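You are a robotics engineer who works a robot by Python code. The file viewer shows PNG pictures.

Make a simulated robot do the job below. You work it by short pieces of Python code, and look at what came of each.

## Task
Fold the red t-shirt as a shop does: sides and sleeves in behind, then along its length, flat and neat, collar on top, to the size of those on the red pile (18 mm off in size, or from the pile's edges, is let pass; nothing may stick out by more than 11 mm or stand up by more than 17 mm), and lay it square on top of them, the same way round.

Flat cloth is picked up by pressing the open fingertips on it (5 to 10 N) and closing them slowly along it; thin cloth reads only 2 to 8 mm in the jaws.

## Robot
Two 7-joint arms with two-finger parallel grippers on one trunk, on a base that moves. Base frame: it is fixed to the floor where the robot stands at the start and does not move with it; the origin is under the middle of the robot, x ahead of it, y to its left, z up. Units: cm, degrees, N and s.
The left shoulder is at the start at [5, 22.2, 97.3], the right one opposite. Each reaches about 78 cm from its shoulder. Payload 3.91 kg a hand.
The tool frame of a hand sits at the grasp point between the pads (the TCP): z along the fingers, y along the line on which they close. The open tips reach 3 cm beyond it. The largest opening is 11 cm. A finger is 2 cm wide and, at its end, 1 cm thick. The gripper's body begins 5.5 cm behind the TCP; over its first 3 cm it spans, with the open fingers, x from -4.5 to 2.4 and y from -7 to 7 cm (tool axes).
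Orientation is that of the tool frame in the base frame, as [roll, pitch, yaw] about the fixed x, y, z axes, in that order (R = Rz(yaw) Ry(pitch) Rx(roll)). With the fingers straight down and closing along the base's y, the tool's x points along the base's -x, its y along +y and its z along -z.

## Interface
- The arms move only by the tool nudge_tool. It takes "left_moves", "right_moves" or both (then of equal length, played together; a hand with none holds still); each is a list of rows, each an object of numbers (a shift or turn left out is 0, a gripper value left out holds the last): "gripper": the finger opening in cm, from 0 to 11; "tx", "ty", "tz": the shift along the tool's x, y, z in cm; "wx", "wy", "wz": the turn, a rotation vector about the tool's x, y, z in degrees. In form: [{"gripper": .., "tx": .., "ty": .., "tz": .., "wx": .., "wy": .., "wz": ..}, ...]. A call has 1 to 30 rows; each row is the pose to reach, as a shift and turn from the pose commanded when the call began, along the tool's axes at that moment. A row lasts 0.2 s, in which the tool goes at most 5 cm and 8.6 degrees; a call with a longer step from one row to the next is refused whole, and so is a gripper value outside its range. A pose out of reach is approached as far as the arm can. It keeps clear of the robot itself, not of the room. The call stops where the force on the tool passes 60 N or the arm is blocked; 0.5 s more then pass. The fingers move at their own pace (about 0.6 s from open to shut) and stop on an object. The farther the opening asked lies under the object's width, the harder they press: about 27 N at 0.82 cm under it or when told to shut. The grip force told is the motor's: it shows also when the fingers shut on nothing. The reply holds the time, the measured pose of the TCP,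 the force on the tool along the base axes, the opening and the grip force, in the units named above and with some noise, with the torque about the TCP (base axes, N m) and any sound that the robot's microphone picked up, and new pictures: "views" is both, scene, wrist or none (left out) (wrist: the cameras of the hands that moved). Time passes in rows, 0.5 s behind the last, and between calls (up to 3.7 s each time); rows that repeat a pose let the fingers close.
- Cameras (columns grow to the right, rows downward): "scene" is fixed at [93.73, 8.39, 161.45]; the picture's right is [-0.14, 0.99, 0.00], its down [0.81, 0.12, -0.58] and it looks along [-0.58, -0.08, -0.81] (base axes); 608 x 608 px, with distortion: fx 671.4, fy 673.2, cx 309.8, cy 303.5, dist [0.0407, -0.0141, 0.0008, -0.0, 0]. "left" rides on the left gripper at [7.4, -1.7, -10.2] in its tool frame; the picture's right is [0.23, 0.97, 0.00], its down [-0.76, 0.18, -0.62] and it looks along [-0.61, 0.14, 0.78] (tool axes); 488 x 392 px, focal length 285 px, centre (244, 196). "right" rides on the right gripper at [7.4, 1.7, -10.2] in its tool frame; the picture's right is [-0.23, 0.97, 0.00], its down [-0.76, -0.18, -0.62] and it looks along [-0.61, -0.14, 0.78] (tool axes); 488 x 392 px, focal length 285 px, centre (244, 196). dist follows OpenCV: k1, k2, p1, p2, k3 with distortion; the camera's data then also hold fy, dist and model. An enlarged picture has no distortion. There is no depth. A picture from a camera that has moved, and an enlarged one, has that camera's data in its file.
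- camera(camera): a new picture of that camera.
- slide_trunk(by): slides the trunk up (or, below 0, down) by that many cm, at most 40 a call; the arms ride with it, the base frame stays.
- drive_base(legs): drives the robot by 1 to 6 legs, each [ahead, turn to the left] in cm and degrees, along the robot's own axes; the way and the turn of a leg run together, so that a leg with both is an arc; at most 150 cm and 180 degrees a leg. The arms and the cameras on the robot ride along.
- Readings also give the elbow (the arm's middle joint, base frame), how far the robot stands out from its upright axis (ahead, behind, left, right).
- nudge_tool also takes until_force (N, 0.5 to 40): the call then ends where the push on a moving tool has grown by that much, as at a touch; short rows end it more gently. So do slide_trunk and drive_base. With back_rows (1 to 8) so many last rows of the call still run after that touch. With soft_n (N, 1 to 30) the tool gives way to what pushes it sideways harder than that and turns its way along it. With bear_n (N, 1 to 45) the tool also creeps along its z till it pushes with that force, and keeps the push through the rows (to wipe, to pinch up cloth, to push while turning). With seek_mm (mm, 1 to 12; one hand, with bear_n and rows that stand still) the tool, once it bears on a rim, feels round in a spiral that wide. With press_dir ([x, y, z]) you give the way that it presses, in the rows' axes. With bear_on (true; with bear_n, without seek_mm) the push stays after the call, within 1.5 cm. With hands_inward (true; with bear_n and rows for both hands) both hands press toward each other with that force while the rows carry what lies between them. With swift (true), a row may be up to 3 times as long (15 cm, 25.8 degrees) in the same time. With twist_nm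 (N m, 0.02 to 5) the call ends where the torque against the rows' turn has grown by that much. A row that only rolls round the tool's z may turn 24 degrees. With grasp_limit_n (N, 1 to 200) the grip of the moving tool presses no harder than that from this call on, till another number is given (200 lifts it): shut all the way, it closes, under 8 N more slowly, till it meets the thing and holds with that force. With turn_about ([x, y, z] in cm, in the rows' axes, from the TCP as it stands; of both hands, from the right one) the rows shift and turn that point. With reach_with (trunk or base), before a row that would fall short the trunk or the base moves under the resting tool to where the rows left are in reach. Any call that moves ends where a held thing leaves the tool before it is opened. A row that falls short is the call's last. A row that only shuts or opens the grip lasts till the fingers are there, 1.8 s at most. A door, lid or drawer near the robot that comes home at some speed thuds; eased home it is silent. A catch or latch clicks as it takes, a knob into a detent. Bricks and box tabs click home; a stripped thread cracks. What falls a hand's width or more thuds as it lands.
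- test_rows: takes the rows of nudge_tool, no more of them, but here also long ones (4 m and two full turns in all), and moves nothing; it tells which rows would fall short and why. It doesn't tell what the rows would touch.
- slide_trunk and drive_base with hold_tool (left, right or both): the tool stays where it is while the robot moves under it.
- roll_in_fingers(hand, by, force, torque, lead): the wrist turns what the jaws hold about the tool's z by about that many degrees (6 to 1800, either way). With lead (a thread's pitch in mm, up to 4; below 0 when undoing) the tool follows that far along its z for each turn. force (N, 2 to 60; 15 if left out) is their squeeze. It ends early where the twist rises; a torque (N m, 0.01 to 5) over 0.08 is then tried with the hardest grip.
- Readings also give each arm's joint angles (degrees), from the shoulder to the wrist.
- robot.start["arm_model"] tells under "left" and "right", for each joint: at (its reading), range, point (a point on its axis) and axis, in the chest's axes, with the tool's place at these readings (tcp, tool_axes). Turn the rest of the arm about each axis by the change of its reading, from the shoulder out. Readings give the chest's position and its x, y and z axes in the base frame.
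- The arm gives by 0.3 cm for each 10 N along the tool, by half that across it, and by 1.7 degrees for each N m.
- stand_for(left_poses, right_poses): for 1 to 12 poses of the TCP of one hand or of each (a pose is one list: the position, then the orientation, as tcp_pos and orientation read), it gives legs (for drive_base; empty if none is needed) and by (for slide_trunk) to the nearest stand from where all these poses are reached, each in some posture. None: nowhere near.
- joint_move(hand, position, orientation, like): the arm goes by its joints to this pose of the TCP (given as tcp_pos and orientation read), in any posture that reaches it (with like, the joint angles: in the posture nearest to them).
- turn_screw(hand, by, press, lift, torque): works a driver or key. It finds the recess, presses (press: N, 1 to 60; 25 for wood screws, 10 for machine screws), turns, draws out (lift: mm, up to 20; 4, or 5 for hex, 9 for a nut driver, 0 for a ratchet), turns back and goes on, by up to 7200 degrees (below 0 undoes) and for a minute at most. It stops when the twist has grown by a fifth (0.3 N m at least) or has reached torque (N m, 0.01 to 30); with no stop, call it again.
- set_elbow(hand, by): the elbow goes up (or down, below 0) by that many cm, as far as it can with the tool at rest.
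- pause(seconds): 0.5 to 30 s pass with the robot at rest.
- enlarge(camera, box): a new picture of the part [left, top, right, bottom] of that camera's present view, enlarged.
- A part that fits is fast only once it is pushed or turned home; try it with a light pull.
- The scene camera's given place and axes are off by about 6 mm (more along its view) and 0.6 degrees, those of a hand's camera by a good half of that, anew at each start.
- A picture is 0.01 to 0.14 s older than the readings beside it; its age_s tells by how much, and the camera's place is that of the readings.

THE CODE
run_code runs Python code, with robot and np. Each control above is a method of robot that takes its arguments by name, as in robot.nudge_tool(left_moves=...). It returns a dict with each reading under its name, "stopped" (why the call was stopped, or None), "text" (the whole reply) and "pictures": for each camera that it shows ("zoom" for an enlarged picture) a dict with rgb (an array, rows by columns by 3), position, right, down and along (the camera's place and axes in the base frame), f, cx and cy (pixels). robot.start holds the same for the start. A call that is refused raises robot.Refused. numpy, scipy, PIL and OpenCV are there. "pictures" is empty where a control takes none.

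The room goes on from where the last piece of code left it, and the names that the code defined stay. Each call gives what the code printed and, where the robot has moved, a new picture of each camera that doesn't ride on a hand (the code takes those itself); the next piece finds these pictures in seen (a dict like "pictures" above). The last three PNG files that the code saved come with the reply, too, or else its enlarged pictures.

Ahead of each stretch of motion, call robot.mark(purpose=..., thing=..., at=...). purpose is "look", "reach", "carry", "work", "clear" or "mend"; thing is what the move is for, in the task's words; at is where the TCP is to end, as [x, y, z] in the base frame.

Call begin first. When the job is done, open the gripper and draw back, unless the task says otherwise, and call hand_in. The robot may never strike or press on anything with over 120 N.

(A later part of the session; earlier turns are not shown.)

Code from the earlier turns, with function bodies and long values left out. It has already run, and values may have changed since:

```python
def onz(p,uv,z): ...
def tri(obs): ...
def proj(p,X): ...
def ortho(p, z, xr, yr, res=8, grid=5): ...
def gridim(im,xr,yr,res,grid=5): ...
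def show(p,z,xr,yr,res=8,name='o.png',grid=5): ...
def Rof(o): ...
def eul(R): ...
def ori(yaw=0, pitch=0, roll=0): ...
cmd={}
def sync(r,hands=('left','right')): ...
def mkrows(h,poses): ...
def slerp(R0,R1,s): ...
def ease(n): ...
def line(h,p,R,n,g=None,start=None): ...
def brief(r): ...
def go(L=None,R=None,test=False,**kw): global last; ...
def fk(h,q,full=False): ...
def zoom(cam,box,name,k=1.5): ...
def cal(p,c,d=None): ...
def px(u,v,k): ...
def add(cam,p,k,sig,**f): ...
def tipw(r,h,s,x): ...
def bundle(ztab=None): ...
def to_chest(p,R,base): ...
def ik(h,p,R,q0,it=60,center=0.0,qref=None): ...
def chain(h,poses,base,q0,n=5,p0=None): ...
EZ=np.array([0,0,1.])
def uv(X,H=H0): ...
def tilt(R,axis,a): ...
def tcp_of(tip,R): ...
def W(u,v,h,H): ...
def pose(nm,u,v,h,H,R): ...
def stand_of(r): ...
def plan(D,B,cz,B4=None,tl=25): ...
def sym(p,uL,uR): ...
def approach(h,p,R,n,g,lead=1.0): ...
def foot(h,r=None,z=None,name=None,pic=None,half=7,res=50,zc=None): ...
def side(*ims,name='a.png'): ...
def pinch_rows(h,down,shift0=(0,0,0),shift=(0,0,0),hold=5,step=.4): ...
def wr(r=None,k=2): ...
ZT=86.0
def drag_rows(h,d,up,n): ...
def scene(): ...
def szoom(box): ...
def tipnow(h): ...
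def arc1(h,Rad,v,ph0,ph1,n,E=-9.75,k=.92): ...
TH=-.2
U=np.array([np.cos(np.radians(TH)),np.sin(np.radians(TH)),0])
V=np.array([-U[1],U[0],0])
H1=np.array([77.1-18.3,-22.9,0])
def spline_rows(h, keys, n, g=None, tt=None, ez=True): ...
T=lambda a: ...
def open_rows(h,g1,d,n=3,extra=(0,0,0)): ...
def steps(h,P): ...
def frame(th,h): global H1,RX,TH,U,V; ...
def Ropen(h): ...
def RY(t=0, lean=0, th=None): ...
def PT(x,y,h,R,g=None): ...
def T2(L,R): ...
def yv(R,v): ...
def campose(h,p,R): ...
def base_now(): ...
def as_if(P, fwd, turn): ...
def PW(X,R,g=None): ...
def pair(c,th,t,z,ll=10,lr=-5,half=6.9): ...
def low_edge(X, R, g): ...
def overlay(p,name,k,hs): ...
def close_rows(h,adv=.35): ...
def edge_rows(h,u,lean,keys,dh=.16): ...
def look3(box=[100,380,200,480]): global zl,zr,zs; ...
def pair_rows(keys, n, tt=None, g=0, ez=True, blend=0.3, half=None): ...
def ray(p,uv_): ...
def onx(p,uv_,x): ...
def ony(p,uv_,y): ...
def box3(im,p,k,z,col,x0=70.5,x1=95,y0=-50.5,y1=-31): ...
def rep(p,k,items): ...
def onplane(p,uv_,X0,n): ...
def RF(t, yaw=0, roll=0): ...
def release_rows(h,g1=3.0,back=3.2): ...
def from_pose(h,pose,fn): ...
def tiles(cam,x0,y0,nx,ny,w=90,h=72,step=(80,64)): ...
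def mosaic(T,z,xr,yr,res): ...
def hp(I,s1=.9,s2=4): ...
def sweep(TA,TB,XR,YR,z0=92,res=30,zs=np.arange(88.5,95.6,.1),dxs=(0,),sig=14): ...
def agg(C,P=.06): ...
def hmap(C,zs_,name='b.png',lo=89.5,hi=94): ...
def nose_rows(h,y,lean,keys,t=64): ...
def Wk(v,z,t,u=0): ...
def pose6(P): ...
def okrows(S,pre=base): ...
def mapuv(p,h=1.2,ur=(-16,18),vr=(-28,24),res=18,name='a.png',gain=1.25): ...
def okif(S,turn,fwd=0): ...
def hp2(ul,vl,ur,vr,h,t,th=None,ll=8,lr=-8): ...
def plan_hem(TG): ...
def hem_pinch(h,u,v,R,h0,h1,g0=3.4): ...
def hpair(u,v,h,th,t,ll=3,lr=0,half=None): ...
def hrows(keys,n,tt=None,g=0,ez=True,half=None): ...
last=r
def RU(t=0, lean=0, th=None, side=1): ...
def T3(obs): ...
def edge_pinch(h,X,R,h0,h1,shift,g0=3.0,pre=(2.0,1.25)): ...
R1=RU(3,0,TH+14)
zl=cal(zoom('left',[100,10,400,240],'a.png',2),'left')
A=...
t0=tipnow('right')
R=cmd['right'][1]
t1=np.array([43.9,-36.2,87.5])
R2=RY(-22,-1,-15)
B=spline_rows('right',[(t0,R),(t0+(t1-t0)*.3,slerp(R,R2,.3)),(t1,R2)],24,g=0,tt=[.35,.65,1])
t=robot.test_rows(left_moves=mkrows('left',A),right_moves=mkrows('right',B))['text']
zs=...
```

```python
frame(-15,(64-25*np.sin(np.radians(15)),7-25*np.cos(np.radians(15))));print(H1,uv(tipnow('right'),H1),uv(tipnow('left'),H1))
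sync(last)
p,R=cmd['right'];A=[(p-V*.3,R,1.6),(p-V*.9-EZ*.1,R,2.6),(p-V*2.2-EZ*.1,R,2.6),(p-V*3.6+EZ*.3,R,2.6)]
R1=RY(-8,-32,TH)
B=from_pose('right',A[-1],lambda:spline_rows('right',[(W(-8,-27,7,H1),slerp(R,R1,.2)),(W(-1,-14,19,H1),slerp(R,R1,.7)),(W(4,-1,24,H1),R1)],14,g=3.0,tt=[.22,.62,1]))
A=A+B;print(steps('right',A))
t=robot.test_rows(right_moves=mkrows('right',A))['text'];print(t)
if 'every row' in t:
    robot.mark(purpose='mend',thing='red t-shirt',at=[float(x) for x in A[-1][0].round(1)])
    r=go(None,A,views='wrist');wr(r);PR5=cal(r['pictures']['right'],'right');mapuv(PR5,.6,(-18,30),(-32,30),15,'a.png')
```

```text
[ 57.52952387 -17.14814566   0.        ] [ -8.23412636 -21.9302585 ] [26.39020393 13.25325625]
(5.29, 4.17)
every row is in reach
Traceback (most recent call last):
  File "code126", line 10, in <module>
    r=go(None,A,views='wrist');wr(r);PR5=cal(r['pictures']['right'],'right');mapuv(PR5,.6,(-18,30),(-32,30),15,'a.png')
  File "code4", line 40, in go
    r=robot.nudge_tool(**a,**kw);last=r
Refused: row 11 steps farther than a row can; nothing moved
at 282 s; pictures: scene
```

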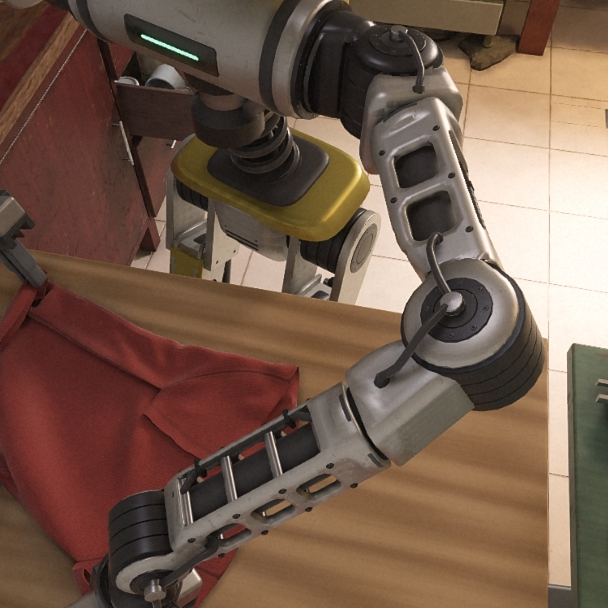

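```python
def safe(L=None,R=None,**kw):
    for h,P in (('left',L),('right',R)):
        if P:
            s=steps(h,P)
            if s[0]>4.95 or s[1]>8.55: print('too long',h,s);return None
    a={}
    if L:a['left_moves']=mkrows('left',L)
    if R:a['right_moves']=mkrows('right',R)
    t=robot.test_rows(**a)['text']
    if 'every row' not in t: print(t);return None
    return go(L,R,**kw)
def mark(purpose,P,thing='red t-shirt'): robot.mark(purpose=purpose,thing=thing,at=[float(x) for x in P[-1][0].round(1)])
A=A[:4]
B=from_pose('right',A[-1],lambda:spline_rows('right',[(W(-8,-27,7,H1),slerp(R,R1,.2)),(W(-1,-14,19,H1),slerp(R,R1,.7)),(W(4,-1,24,H1),R1)],17,g=3.0,tt=[.22,.62,1]))
A=A+B;mark('mend',A)
r=safe(None,A,views='wrist');wr(r);PR5=cal(r['pictures']['right'],'right');mapuv(PR5,.6,(-18,30),(-32,30),15,'a.png');
```

```text
t 286.4 stopped None
left [85.65, -10.28, 90.63] [158.2, 0.0, 47.4] F [0.1, 2.3, -1.8] gap 0.4 gf 8.4 J [96.1, 42.4, -121.7, 84.0, 87.6, -43.1, -64.1] el [66.6, 16.4, 121.0]
right [59.58, -19.13, 112.47] [-170.7, -31.3, -19.8] F [-0.6, -0.4, -0.9] gap 3.04 gf 0.1 J [94.5, 9.2, -75.4, 118.2, -111.7, 99.1, 98.1] el [45.9, -46.7, 122.4]
base [24.24, -9.73, -23.9] chest [24.36, -9.85, 119.61] [-43.8, 4.4] out [60.0, 29.0, 48.0, 32.0]
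at 286 s; pictures: scene, right.png, a.png
```

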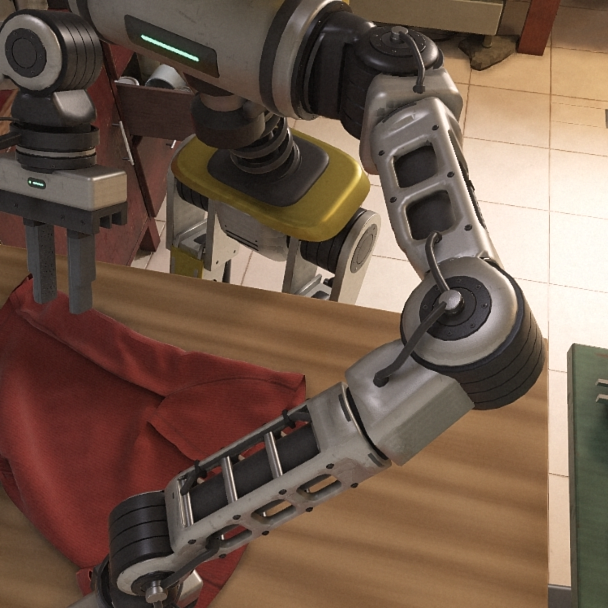

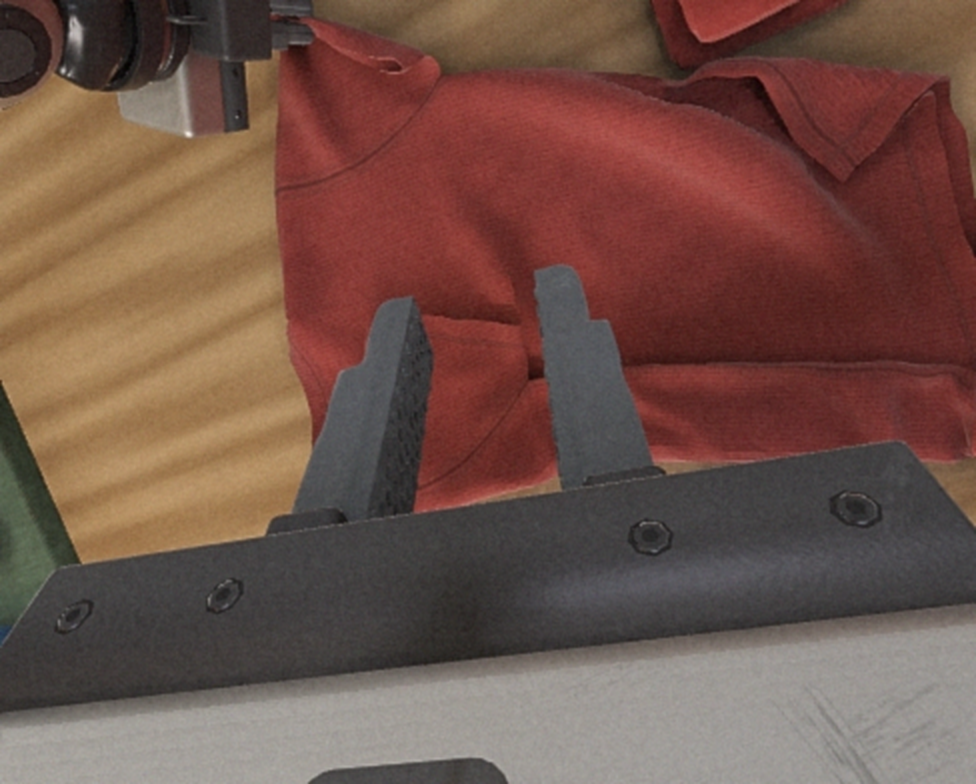

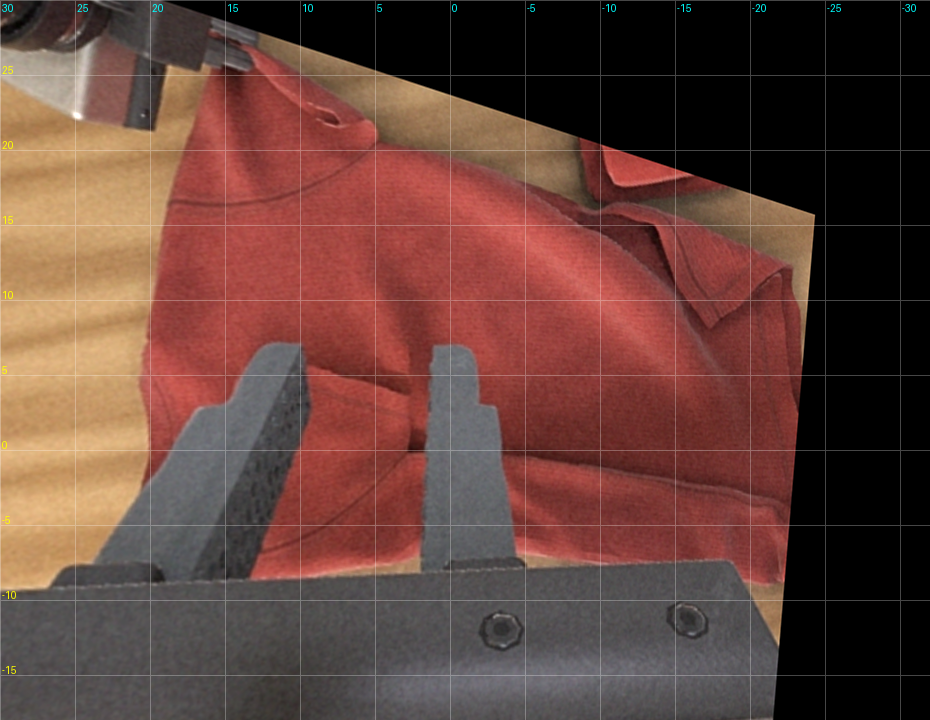

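```python
zr=cal(zoom('right',[110,110,250,270],'a.png',2),'right');zr2=cal(zoom('right',[290,0,488,240],'c.png',2),'right')
zs=cal(zoom('scene',[190,350,350,570],'b.png',1.5),'scene')
```

```text
at 286 s; pictures: a.png, c.png, b.png
```

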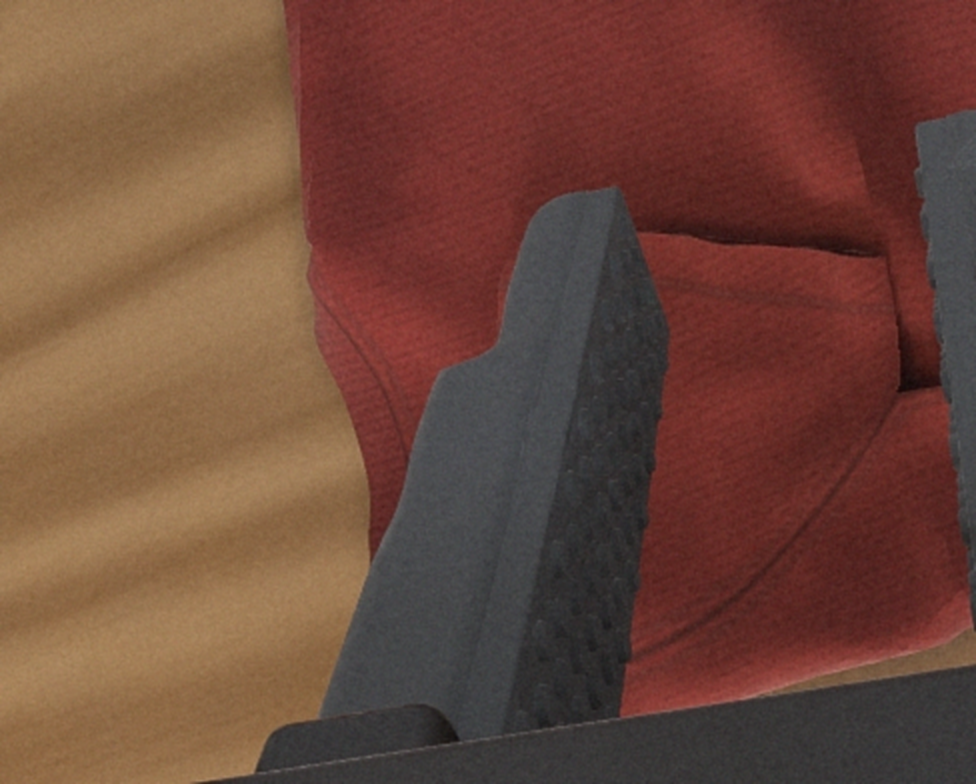

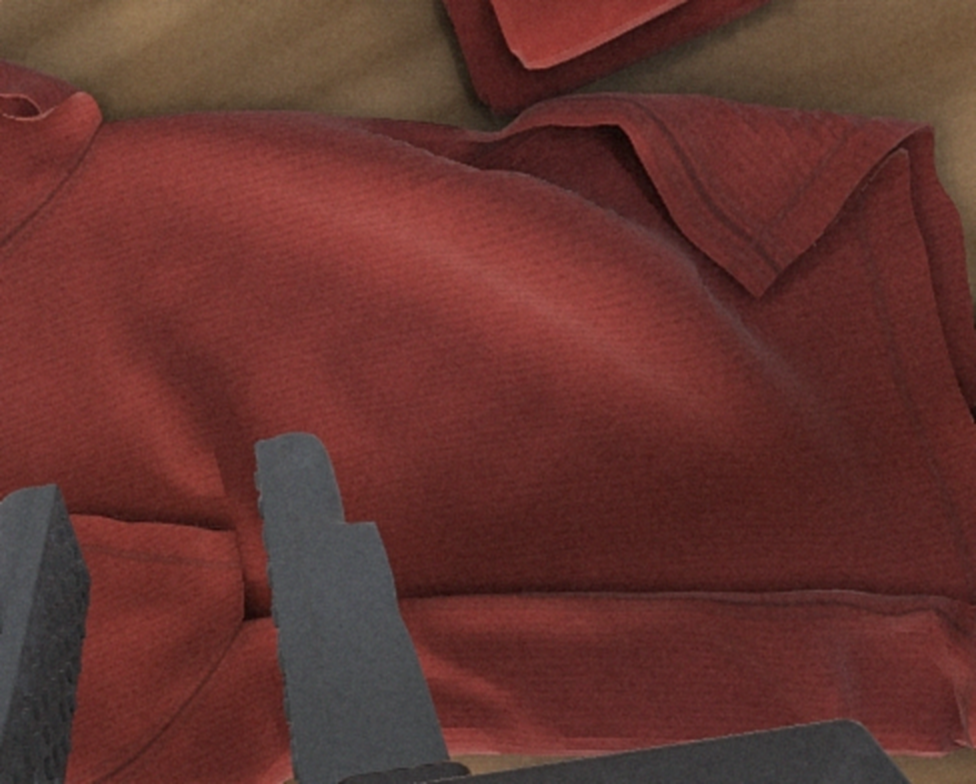

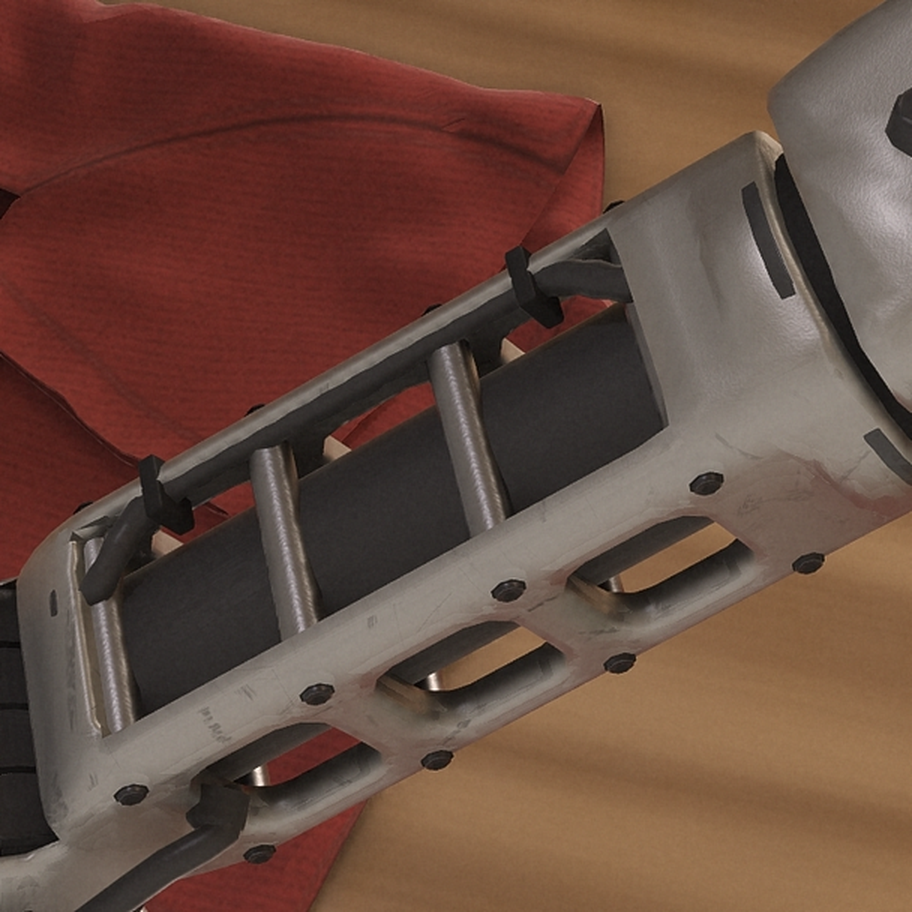

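```python
for nm,q in [('corner',(600,100)),('armhole top',(563,175)),('pleat',(606,232)),('armpit',(20,195)),('edge',(604,200))]:
    X=onz(zs,px(*q,1.5),ZT+.8);print(nm,X.round(1),uv(X,H1).round(1))
for nm,q in [('far band end',(312,282)),('back neck',(370,510)),('cuff low',(886,257)),('cuff tip?',(510,260))]:
    X=onz(zr,px(*q,2),ZT+.6);print(nm,X.round(1),uv(X,H1).round(1))
print(np.linalg.norm(tipnow('left')[:2]-onz(zs,px(563,175,1.5),ZT+.8)[:2]))
X=onz(zs,px(580,135,1.5),ZT+.8)
def okR(P,turn=0):
    t=robot.test_rows(right_moves=mkrows('right',as_if(P,0,turn) if turn else P))['text']
    return 'ok' if 'every row' in t else t[28:150]
for side in (1,-1):
  for t_,ln in [(0,-15),(-10,-15),(-10,-25),(-20,-20)]:
    print(side,t_,ln,okR([PW(W(-3,8,14,H1),RU(t_/2,ln/2,TH,side)),PW(X,RU(t_,ln,TH,side)),PW(X+EZ*7,RU(t_,ln,TH,side))]))
for t_,ln in [(-15,5),(-15,15),(-25,10)]: print('RY',t_,ln,okR([PW(W(-3,8,14,H1),RY(t_/2,ln/2)),PW(X,RY(t_,ln)),PW(X+EZ*7,RY(t_,ln))]))
```

```text
corner [52.5  2.2 86.8] [-9.8 17.4]
armhole top [55.2  1.5 86.8] [-7.1 17.4]
pleat [56.9  3.  86.8] [-5.9 19.3]
armpit [ 58.2 -14.3  86.8] [-0.1  2.9]
edge [55.8  2.8 86.8] [-6.8 18.8]
far band end [68.8  1.  86.6] [ 6.2 20.4]
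back neck [61.7  2.7 86.6] [-1.1 20.2]
cuff low [ 61.7 -15.6  86.6] [3.6 2.5]
cuff tip? [66.5 -5.4 86.6] [ 5.6 13.7]
33.66870102721436
1 0 -15 ok
1 -10 -15 ok
1 -10 -25 ok
1 -20 -20 ok
-1 0 -15  row 2, 3 (row 2: the arm would meet the robot's body; short by 12.4 cm and 6.0 degrees; another posture of the arm reache
-1 -10 -15  row 2, 3 (row 2: joint 2, 7 at its end (1 is at the shoulder); short by 5.4 cm and 2.0 degrees; another posture of the ar
-1 -10 -25  row 2 (row 2: joint 2, 7 at its end (1 is at the shoulder); short by 1.2 cm and 1.0 degrees; another posture of the arm r
-1 -20 -20 ok
RY -15 5 ok
RY -15 15 ok
RY -25 10 ok
at 286 s; pictures: scene
```

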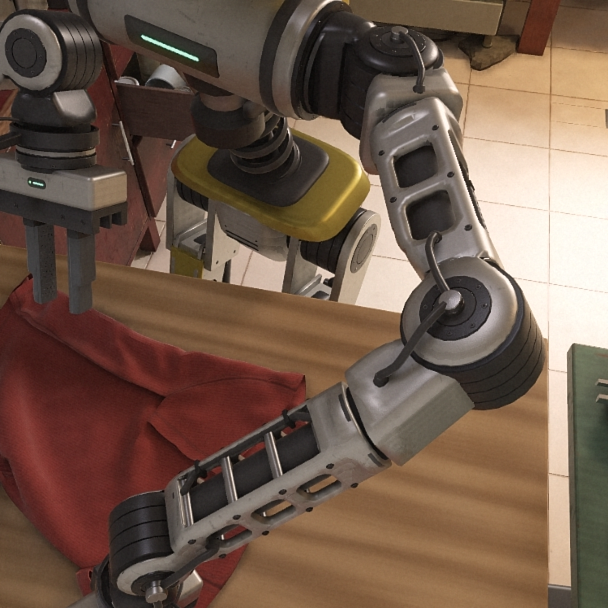

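```python
sync(last,['right'])
R=cmd['right'][1];R1=RU(0,-12,TH,1)
A=spline_rows('right',[(W(1,9,17,H1),slerp(R,R1,.55)),(W(-1,17,7,H1),R1)],16,g=3.0,tt=[.55,1]);mark('mend',A)
r=safe(None,A,views='wrist');wr(r);PR6=cal(r['pictures']['right'],'right');zr=cal(zoom('right',[60,0,400,240],'a.png',2),'right')
```

```text
t 290.1 stopped None
left [85.65, -10.29, 90.64] [158.2, 0.0, 47.4] F [0.0, 2.1, -1.9] gap 0.4 gf 8.7 J [96.1, 42.4, -121.7, 84.0, 87.6, -43.1, -64.1] el [66.6, 16.4, 121.0]
right [60.95, -1.07, 95.97] [180.0, -12.2, 74.7] F [-1.4, 0.4, 1.1] gap 3.04 gf 0.0 J [80.9, -20.3, -91.9, 76.0, -98.1, 77.0, -2.0] el [49.5, -31.9, 115.2]
base [24.24, -9.73, -23.9] chest [24.36, -9.86, 119.61] [-43.8, 4.4] out [60.0, 29.0, 48.0, 29.0]
at 290 s; pictures: scene, right.png, a.png
```

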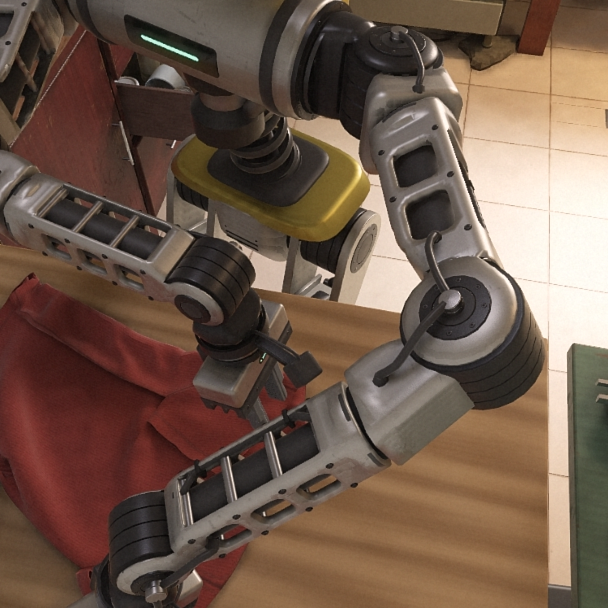

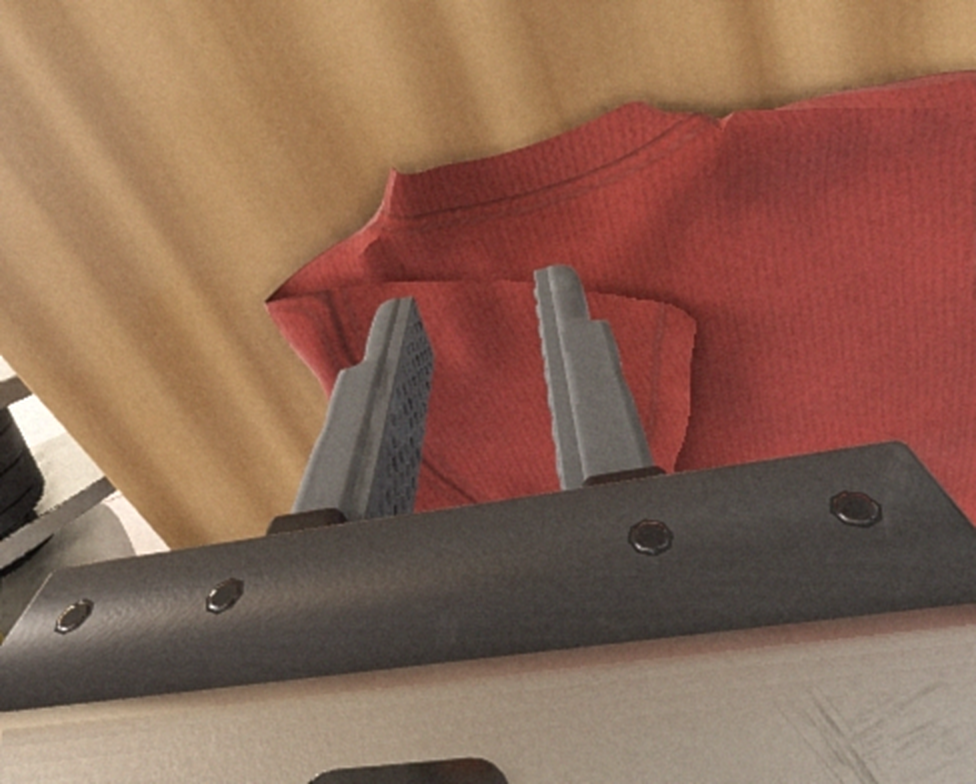

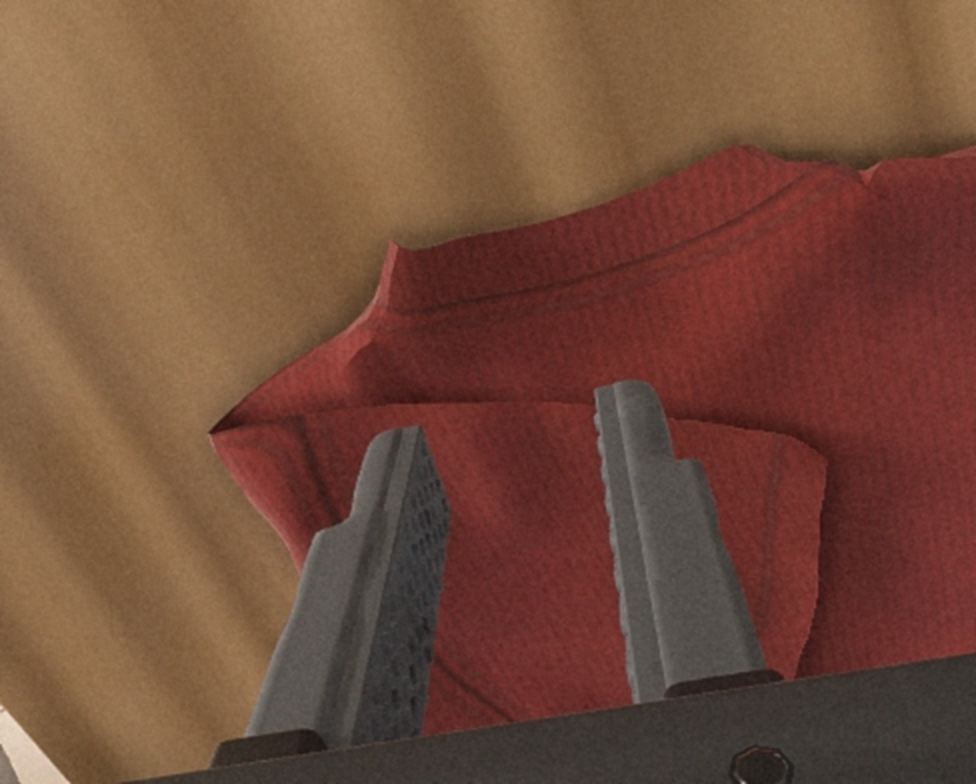

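```python
mapuv(PR6,.6,(-14,18),(2,26),30,'a.png',1.1)
for nm,q in [('neck N',(392,242)),('neck F',(742,145)),('band F',(835,167)),('corner',(211,434)),('armhole',(298,416)),('cuff tip',(826,462)),('cuff',(818,600)),('cuff2',(797,675)),('ridge',(378,305)),('ridge2',(350,365))]:
    print(nm,[uv(onz(zr,px(*q,2),ZT+hh),H1).round(1) for hh in (.4,1,1.8)])
```

```text
neck N [array([-3.5, 20.7]), array([-3.4, 20.7]), array([-3.2, 20.8])]
neck F [array([ 4.9, 20.9]), array([ 4.8, 20.9]), array([ 4.6, 21. ])]
band F [array([ 6.9, 20. ]), array([ 6.7, 20. ]), array([ 6.5, 20.1])]
corner [array([-9.9, 17.1]), array([-9.5, 17.3]), array([-9.1, 17.4])]
armhole [array([-7.3, 17.1]), array([-7.1, 17.2]), array([-6.8, 17.4])]
cuff tip [array([ 6.2, 12.9]), array([ 6. , 13.1]), array([ 5.8, 13.5])]
cuff [array([5.7, 8.7]), array([5.5, 9.1]), array([5.4, 9.6])]
cuff2 [array([4.9, 6.2]), array([4.8, 6.6]), array([4.6, 7.2])]
ridge [array([-4.3, 19.4]), array([-4.2, 19.4]), array([-4. , 19.5])]
ridge2 [array([-5.5, 18.1]), array([-5.3, 18.2]), array([-5.1, 18.3])]
at 290 s; pictures: a.png
```

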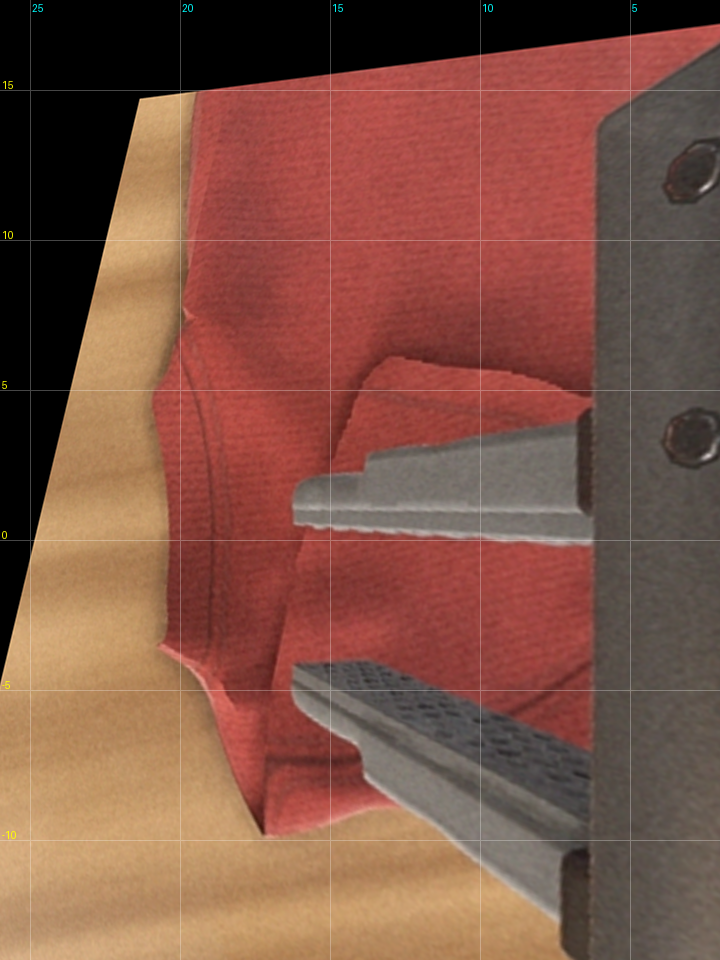

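```python
sync(last,['right'])
R=cmd['right'][1];R1=RU(-5,-16,TH,1);R2=RU(-8,-18,TH,1);R3=RU(0,-6,TH+5,1)
A=spline_rows('right',[(W(-6.3,16,3.6,H1),slerp(R,R1,.8)),(W(-7.6,15.8,.62,H1),R1)],7,g=lambda s:max(0,3-6*s),tt=[.6,1])
A+=from_pose('right',A[-1],lambda:spline_rows('right',[(W(-10.4,17.6,.66,H1),R2)],6,g=0))
A+=from_pose('right',A[-1],lambda:spline_rows('right',[(W(-10.2,17.3,3.5,H1),R2),(W(-3,15,6,H1),slerp(R2,R3,.6)),(W(3,13,5,H1),R3)],9,g=lambda s:min(3,max(0,(s-.25)*6)),tt=[.25,.65,1]))
mark('mend',A);r=safe(None,A,views='wrist');wr(r);PR6=cal(r['pictures']['right'],'right');mapuv(PR6,.6,(-16,18),(2,26),28,'a.png',1.1);
```

```text
t 294.9 stopped None
left [85.65, -10.29, 90.64] [158.2, 0.0, 47.4] F [0.0, 2.2, -2.0] gap 0.4 gf 9.4 J [96.1, 42.4, -121.7, 84.0, 87.6, -43.1, -64.1] el [66.6, 16.4, 121.0]
right [63.73, -5.75, 94.02] [179.9, -5.8, 80.1] F [-4.2, 1.2, 1.9] gap 3.04 gf 0.1 J [81.6, -18.5, -94.6, 69.9, -95.5, 79.9, -15.1] el [49.5, -32.8, 115.4]
base [24.24, -9.73, -23.9] chest [24.36, -9.87, 119.61] [-43.8, 4.4] out [60.0, 29.0, 48.0, 29.0]
at 295 s; pictures: scene, right.png, a.png
```

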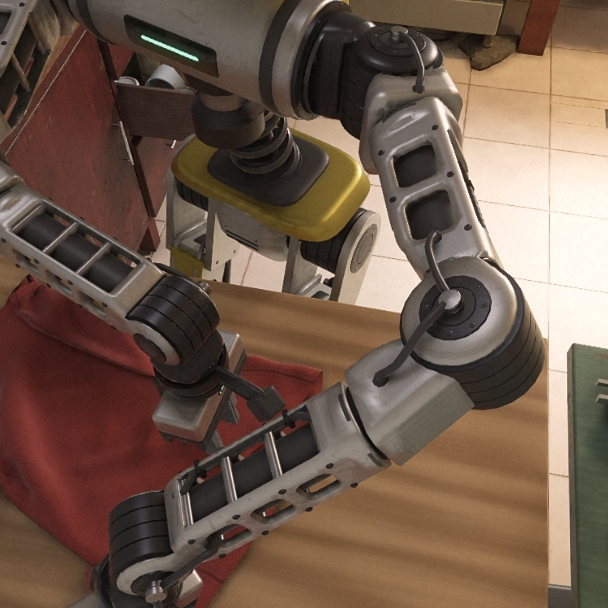

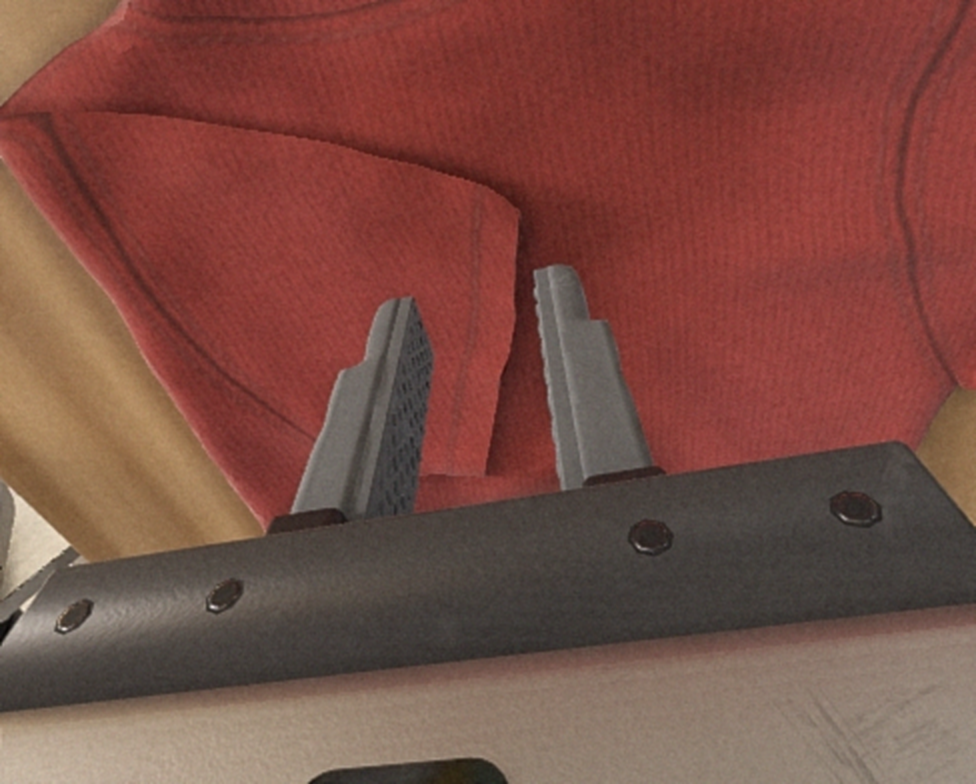

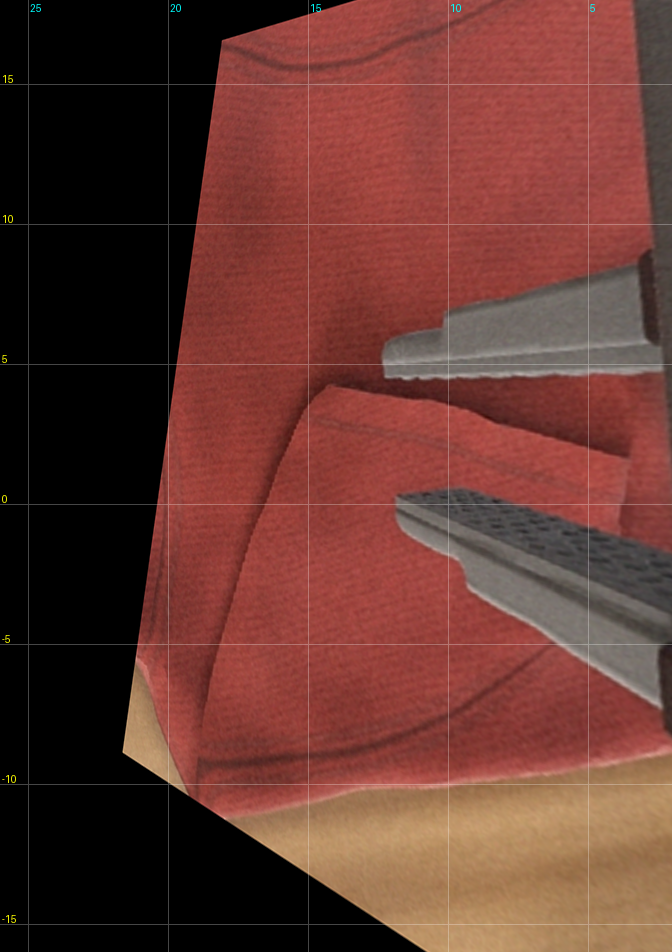

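```python
sync(last,['right'])
for hh in (.6,1.1): print([uv(onz(PR6,px(*q,2),ZT+hh),H1).round(1) for q in [(519,210),(516,270),(512,330),(487,472)]])
R1=RU(-3,0,TH-13,1);X=W(2.85,12.85,0,H1)
A=spline_rows('right',[(X+EZ*2.0,R1)],4,g=3.0,ez=False)
A+=edge_pinch('right',X,R1,.58,.45,-U*.45+V*.1,pre=(1.1,))
mark('mend',A);r=safe(None,A)
zr=cal(zoom('right',[100,10,400,240],'a.png',2),'right');overlay(zr,'a.png',2,['right'])
```

```text
[array([ 4.3, 14.3]), array([ 4. , 12.3]), array([ 3.6, 10.2]), array([1.8, 3.7])]
[array([ 4.3, 14.4]), array([ 4. , 12.5]), array([ 3.6, 10.4]), array([1.8, 4.1])]
t 299.8 stopped None
left [85.65, -10.28, 90.64] [158.2, 0.0, 47.4] F [-0.6, 2.3, -2.4] gap 0.4 gf 9.0 J [96.0, 42.4, -121.7, 83.9, 87.6, -43.0, -64.1] el [66.6, 16.4, 121.0]
right [63.41, -5.28, 89.48] [-177.2, 0.0, 61.8] F [0.8, 0.7, 2.8] gap 0.34 gf 26.7 J [71.8, -23.6, -93.0, 59.6, -103.8, 85.6, -1.4] el [48.5, -29.7, 111.3]
base [24.24, -9.73, -23.9] chest [24.35, -9.86, 119.68] [-43.8, 4.4] out [60.0, 29.0, 48.0, 29.0]
at 300 s; pictures: scene, a.png
```

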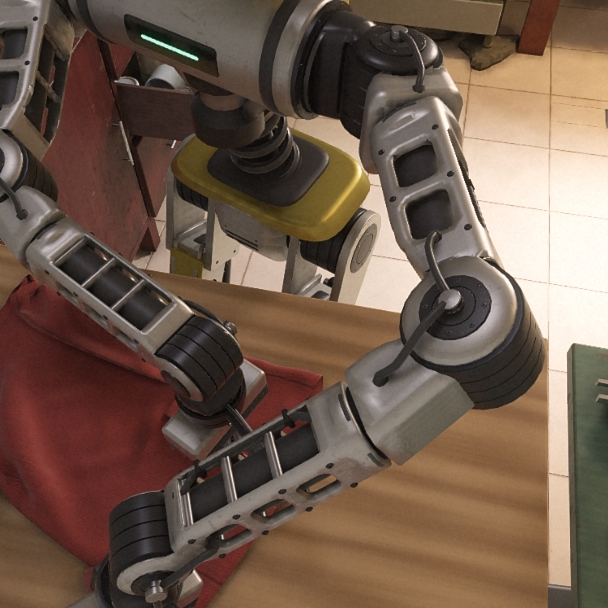

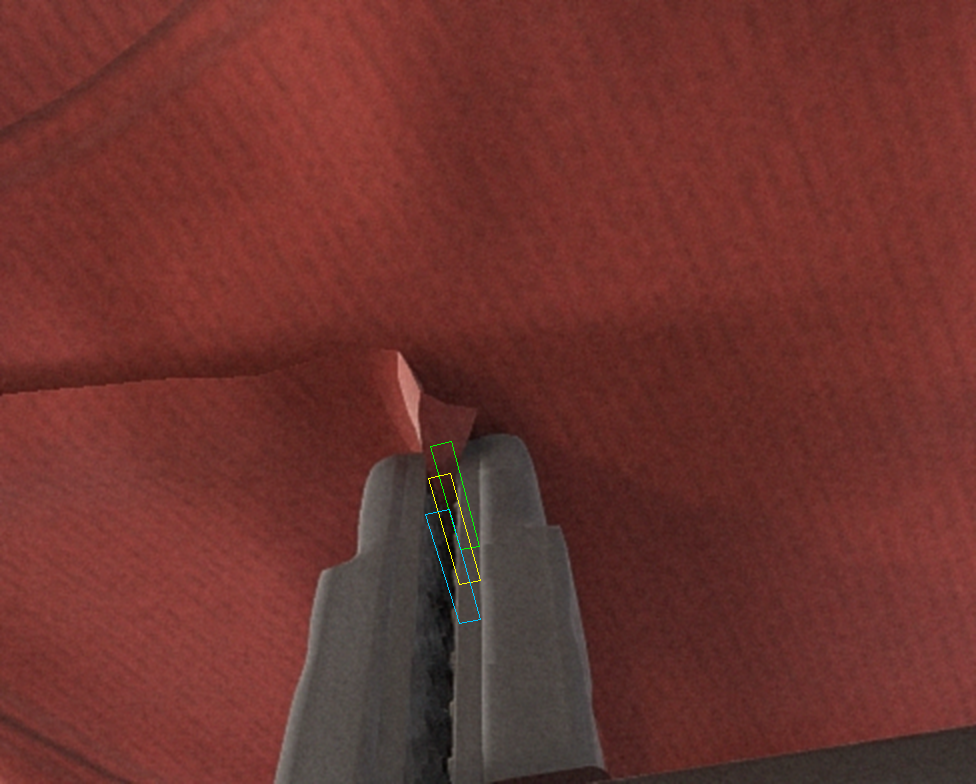

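```python
sync(last,['right'])
R=cmd['right'][1];R2=RU(0,0,TH-29,1)
A=spline_rows('right',[(W(2.6,12.8,4.2,H1),slerp(R,R2,.15)),(W(5.3,12.3,7,H1),slerp(R,R2,.55)),(W(7.0,12.0,4,H1),slerp(R,R2,.9)),(W(7.45,11.9,1.3,H1),R2)],12,g=0,tt=[.25,.55,.8,1])
mark('mend',A);r=safe(None,A,views='wrist');wr(r);zs=cal(zoom('scene',[100,290,350,540],'b.png',1.5),'scene');mapuv(zs,.7,(-16,18),(-12,26),24,'a.png');
```

```text
right hand would fall short: row 9, 10, 11, 12 (row 9: joint 2 at its end (1 is at the shoulder); short by 1.4 cm and 1.0 degrees; no clear posture reaches the last pose from here; it does with the base 10.0 cm ahead and 0.0 to the left; it does with the tool turned by [15.0, 0.0, 0.0] degrees about the base axes; with reach_with the robot looks for a place from which the rows are in reach)
at 300 s; pictures: scene, b.png, a.png
```

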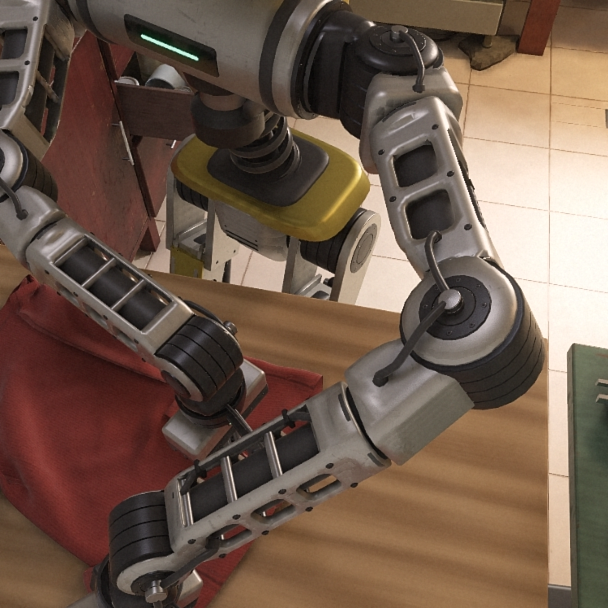

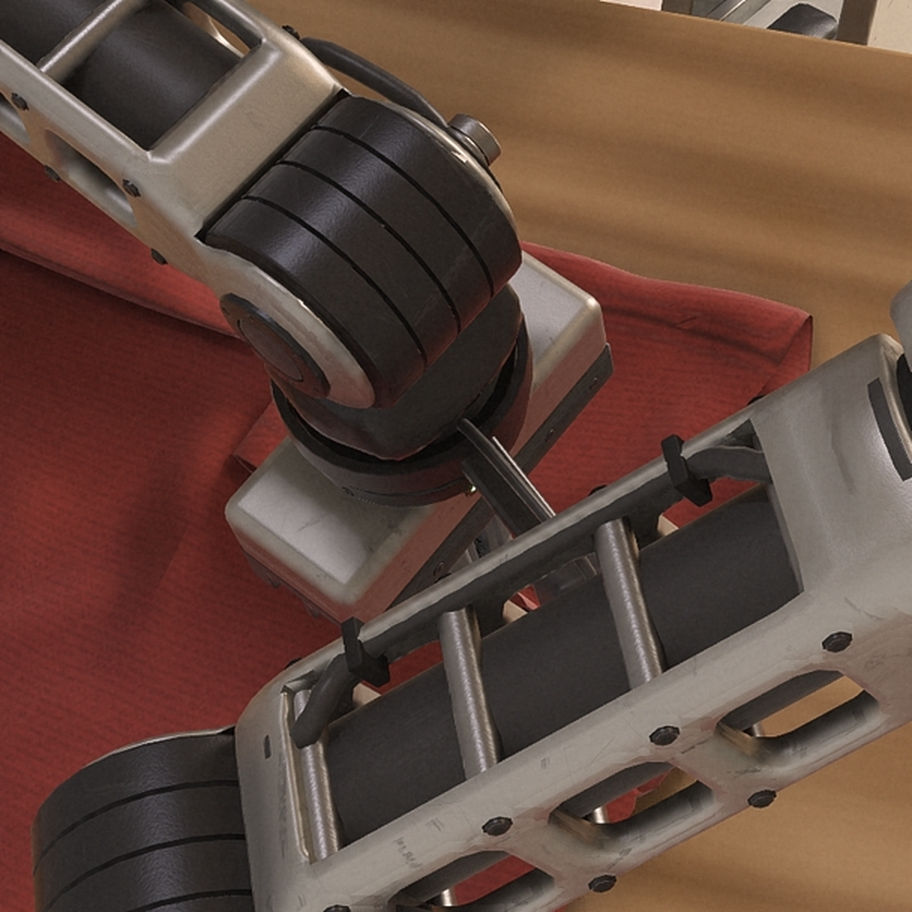

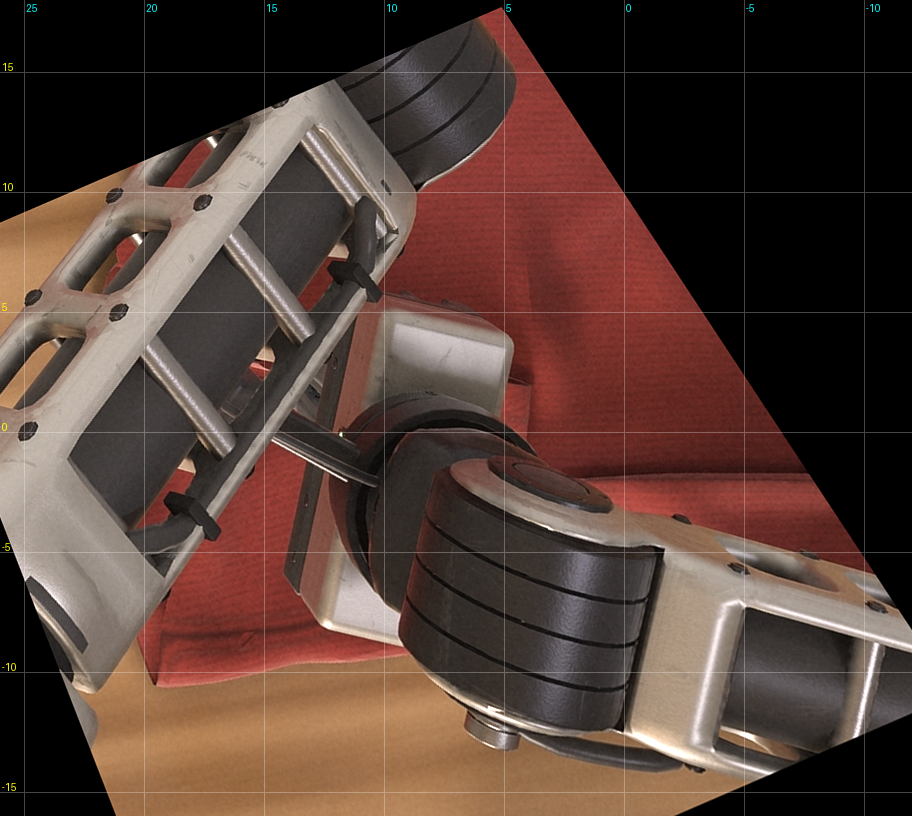

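```python
R2=RU(0,-13,TH-29,1)
A=spline_rows('right',[(W(2.6,12.8,4.2,H1),slerp(R,R2,.25)),(W(5.3,12.3,7,H1),slerp(R,R2,.65)),(W(7.0,12.0,4,H1),slerp(R,R2,.92)),(W(7.45,11.9,1.3,H1),R2)],12,g=0,tt=[.25,.55,.8,1])
mark('mend',A);r=safe(None,A,views='wrist');wr(r);zs=cal(zoom('scene',[100,290,350,540],'b.png',1.5),'scene');mapuv(zs,.7,(-16,18),(-12,26),24,'a.png');
```

```text
t 302.7 stopped None
left [85.65, -10.28, 90.64] [158.2, 0.0, 47.4] F [-0.6, 2.4, -2.7] gap 0.4 gf 8.3 J [96.1, 42.4, -121.7, 84.0, 87.6, -43.0, -64.1] el [66.6, 16.4, 121.0]
right [67.35, -8.03, 90.14] [-179.9, -12.9, 46.1] F [-0.4, 1.7, 1.4] gap 0.32 gf 26.6 J [71.0, -13.5, -89.7, 69.5, -112.0, 75.4, 13.8] el [48.2, -34.9, 110.3]
base [24.24, -9.73, -23.9] chest [24.35, -9.86, 119.61] [-43.8, 4.4] out [60.0, 29.0, 48.0, 29.0]
at 303 s; pictures: scene, right.png, b.png, a.png
```

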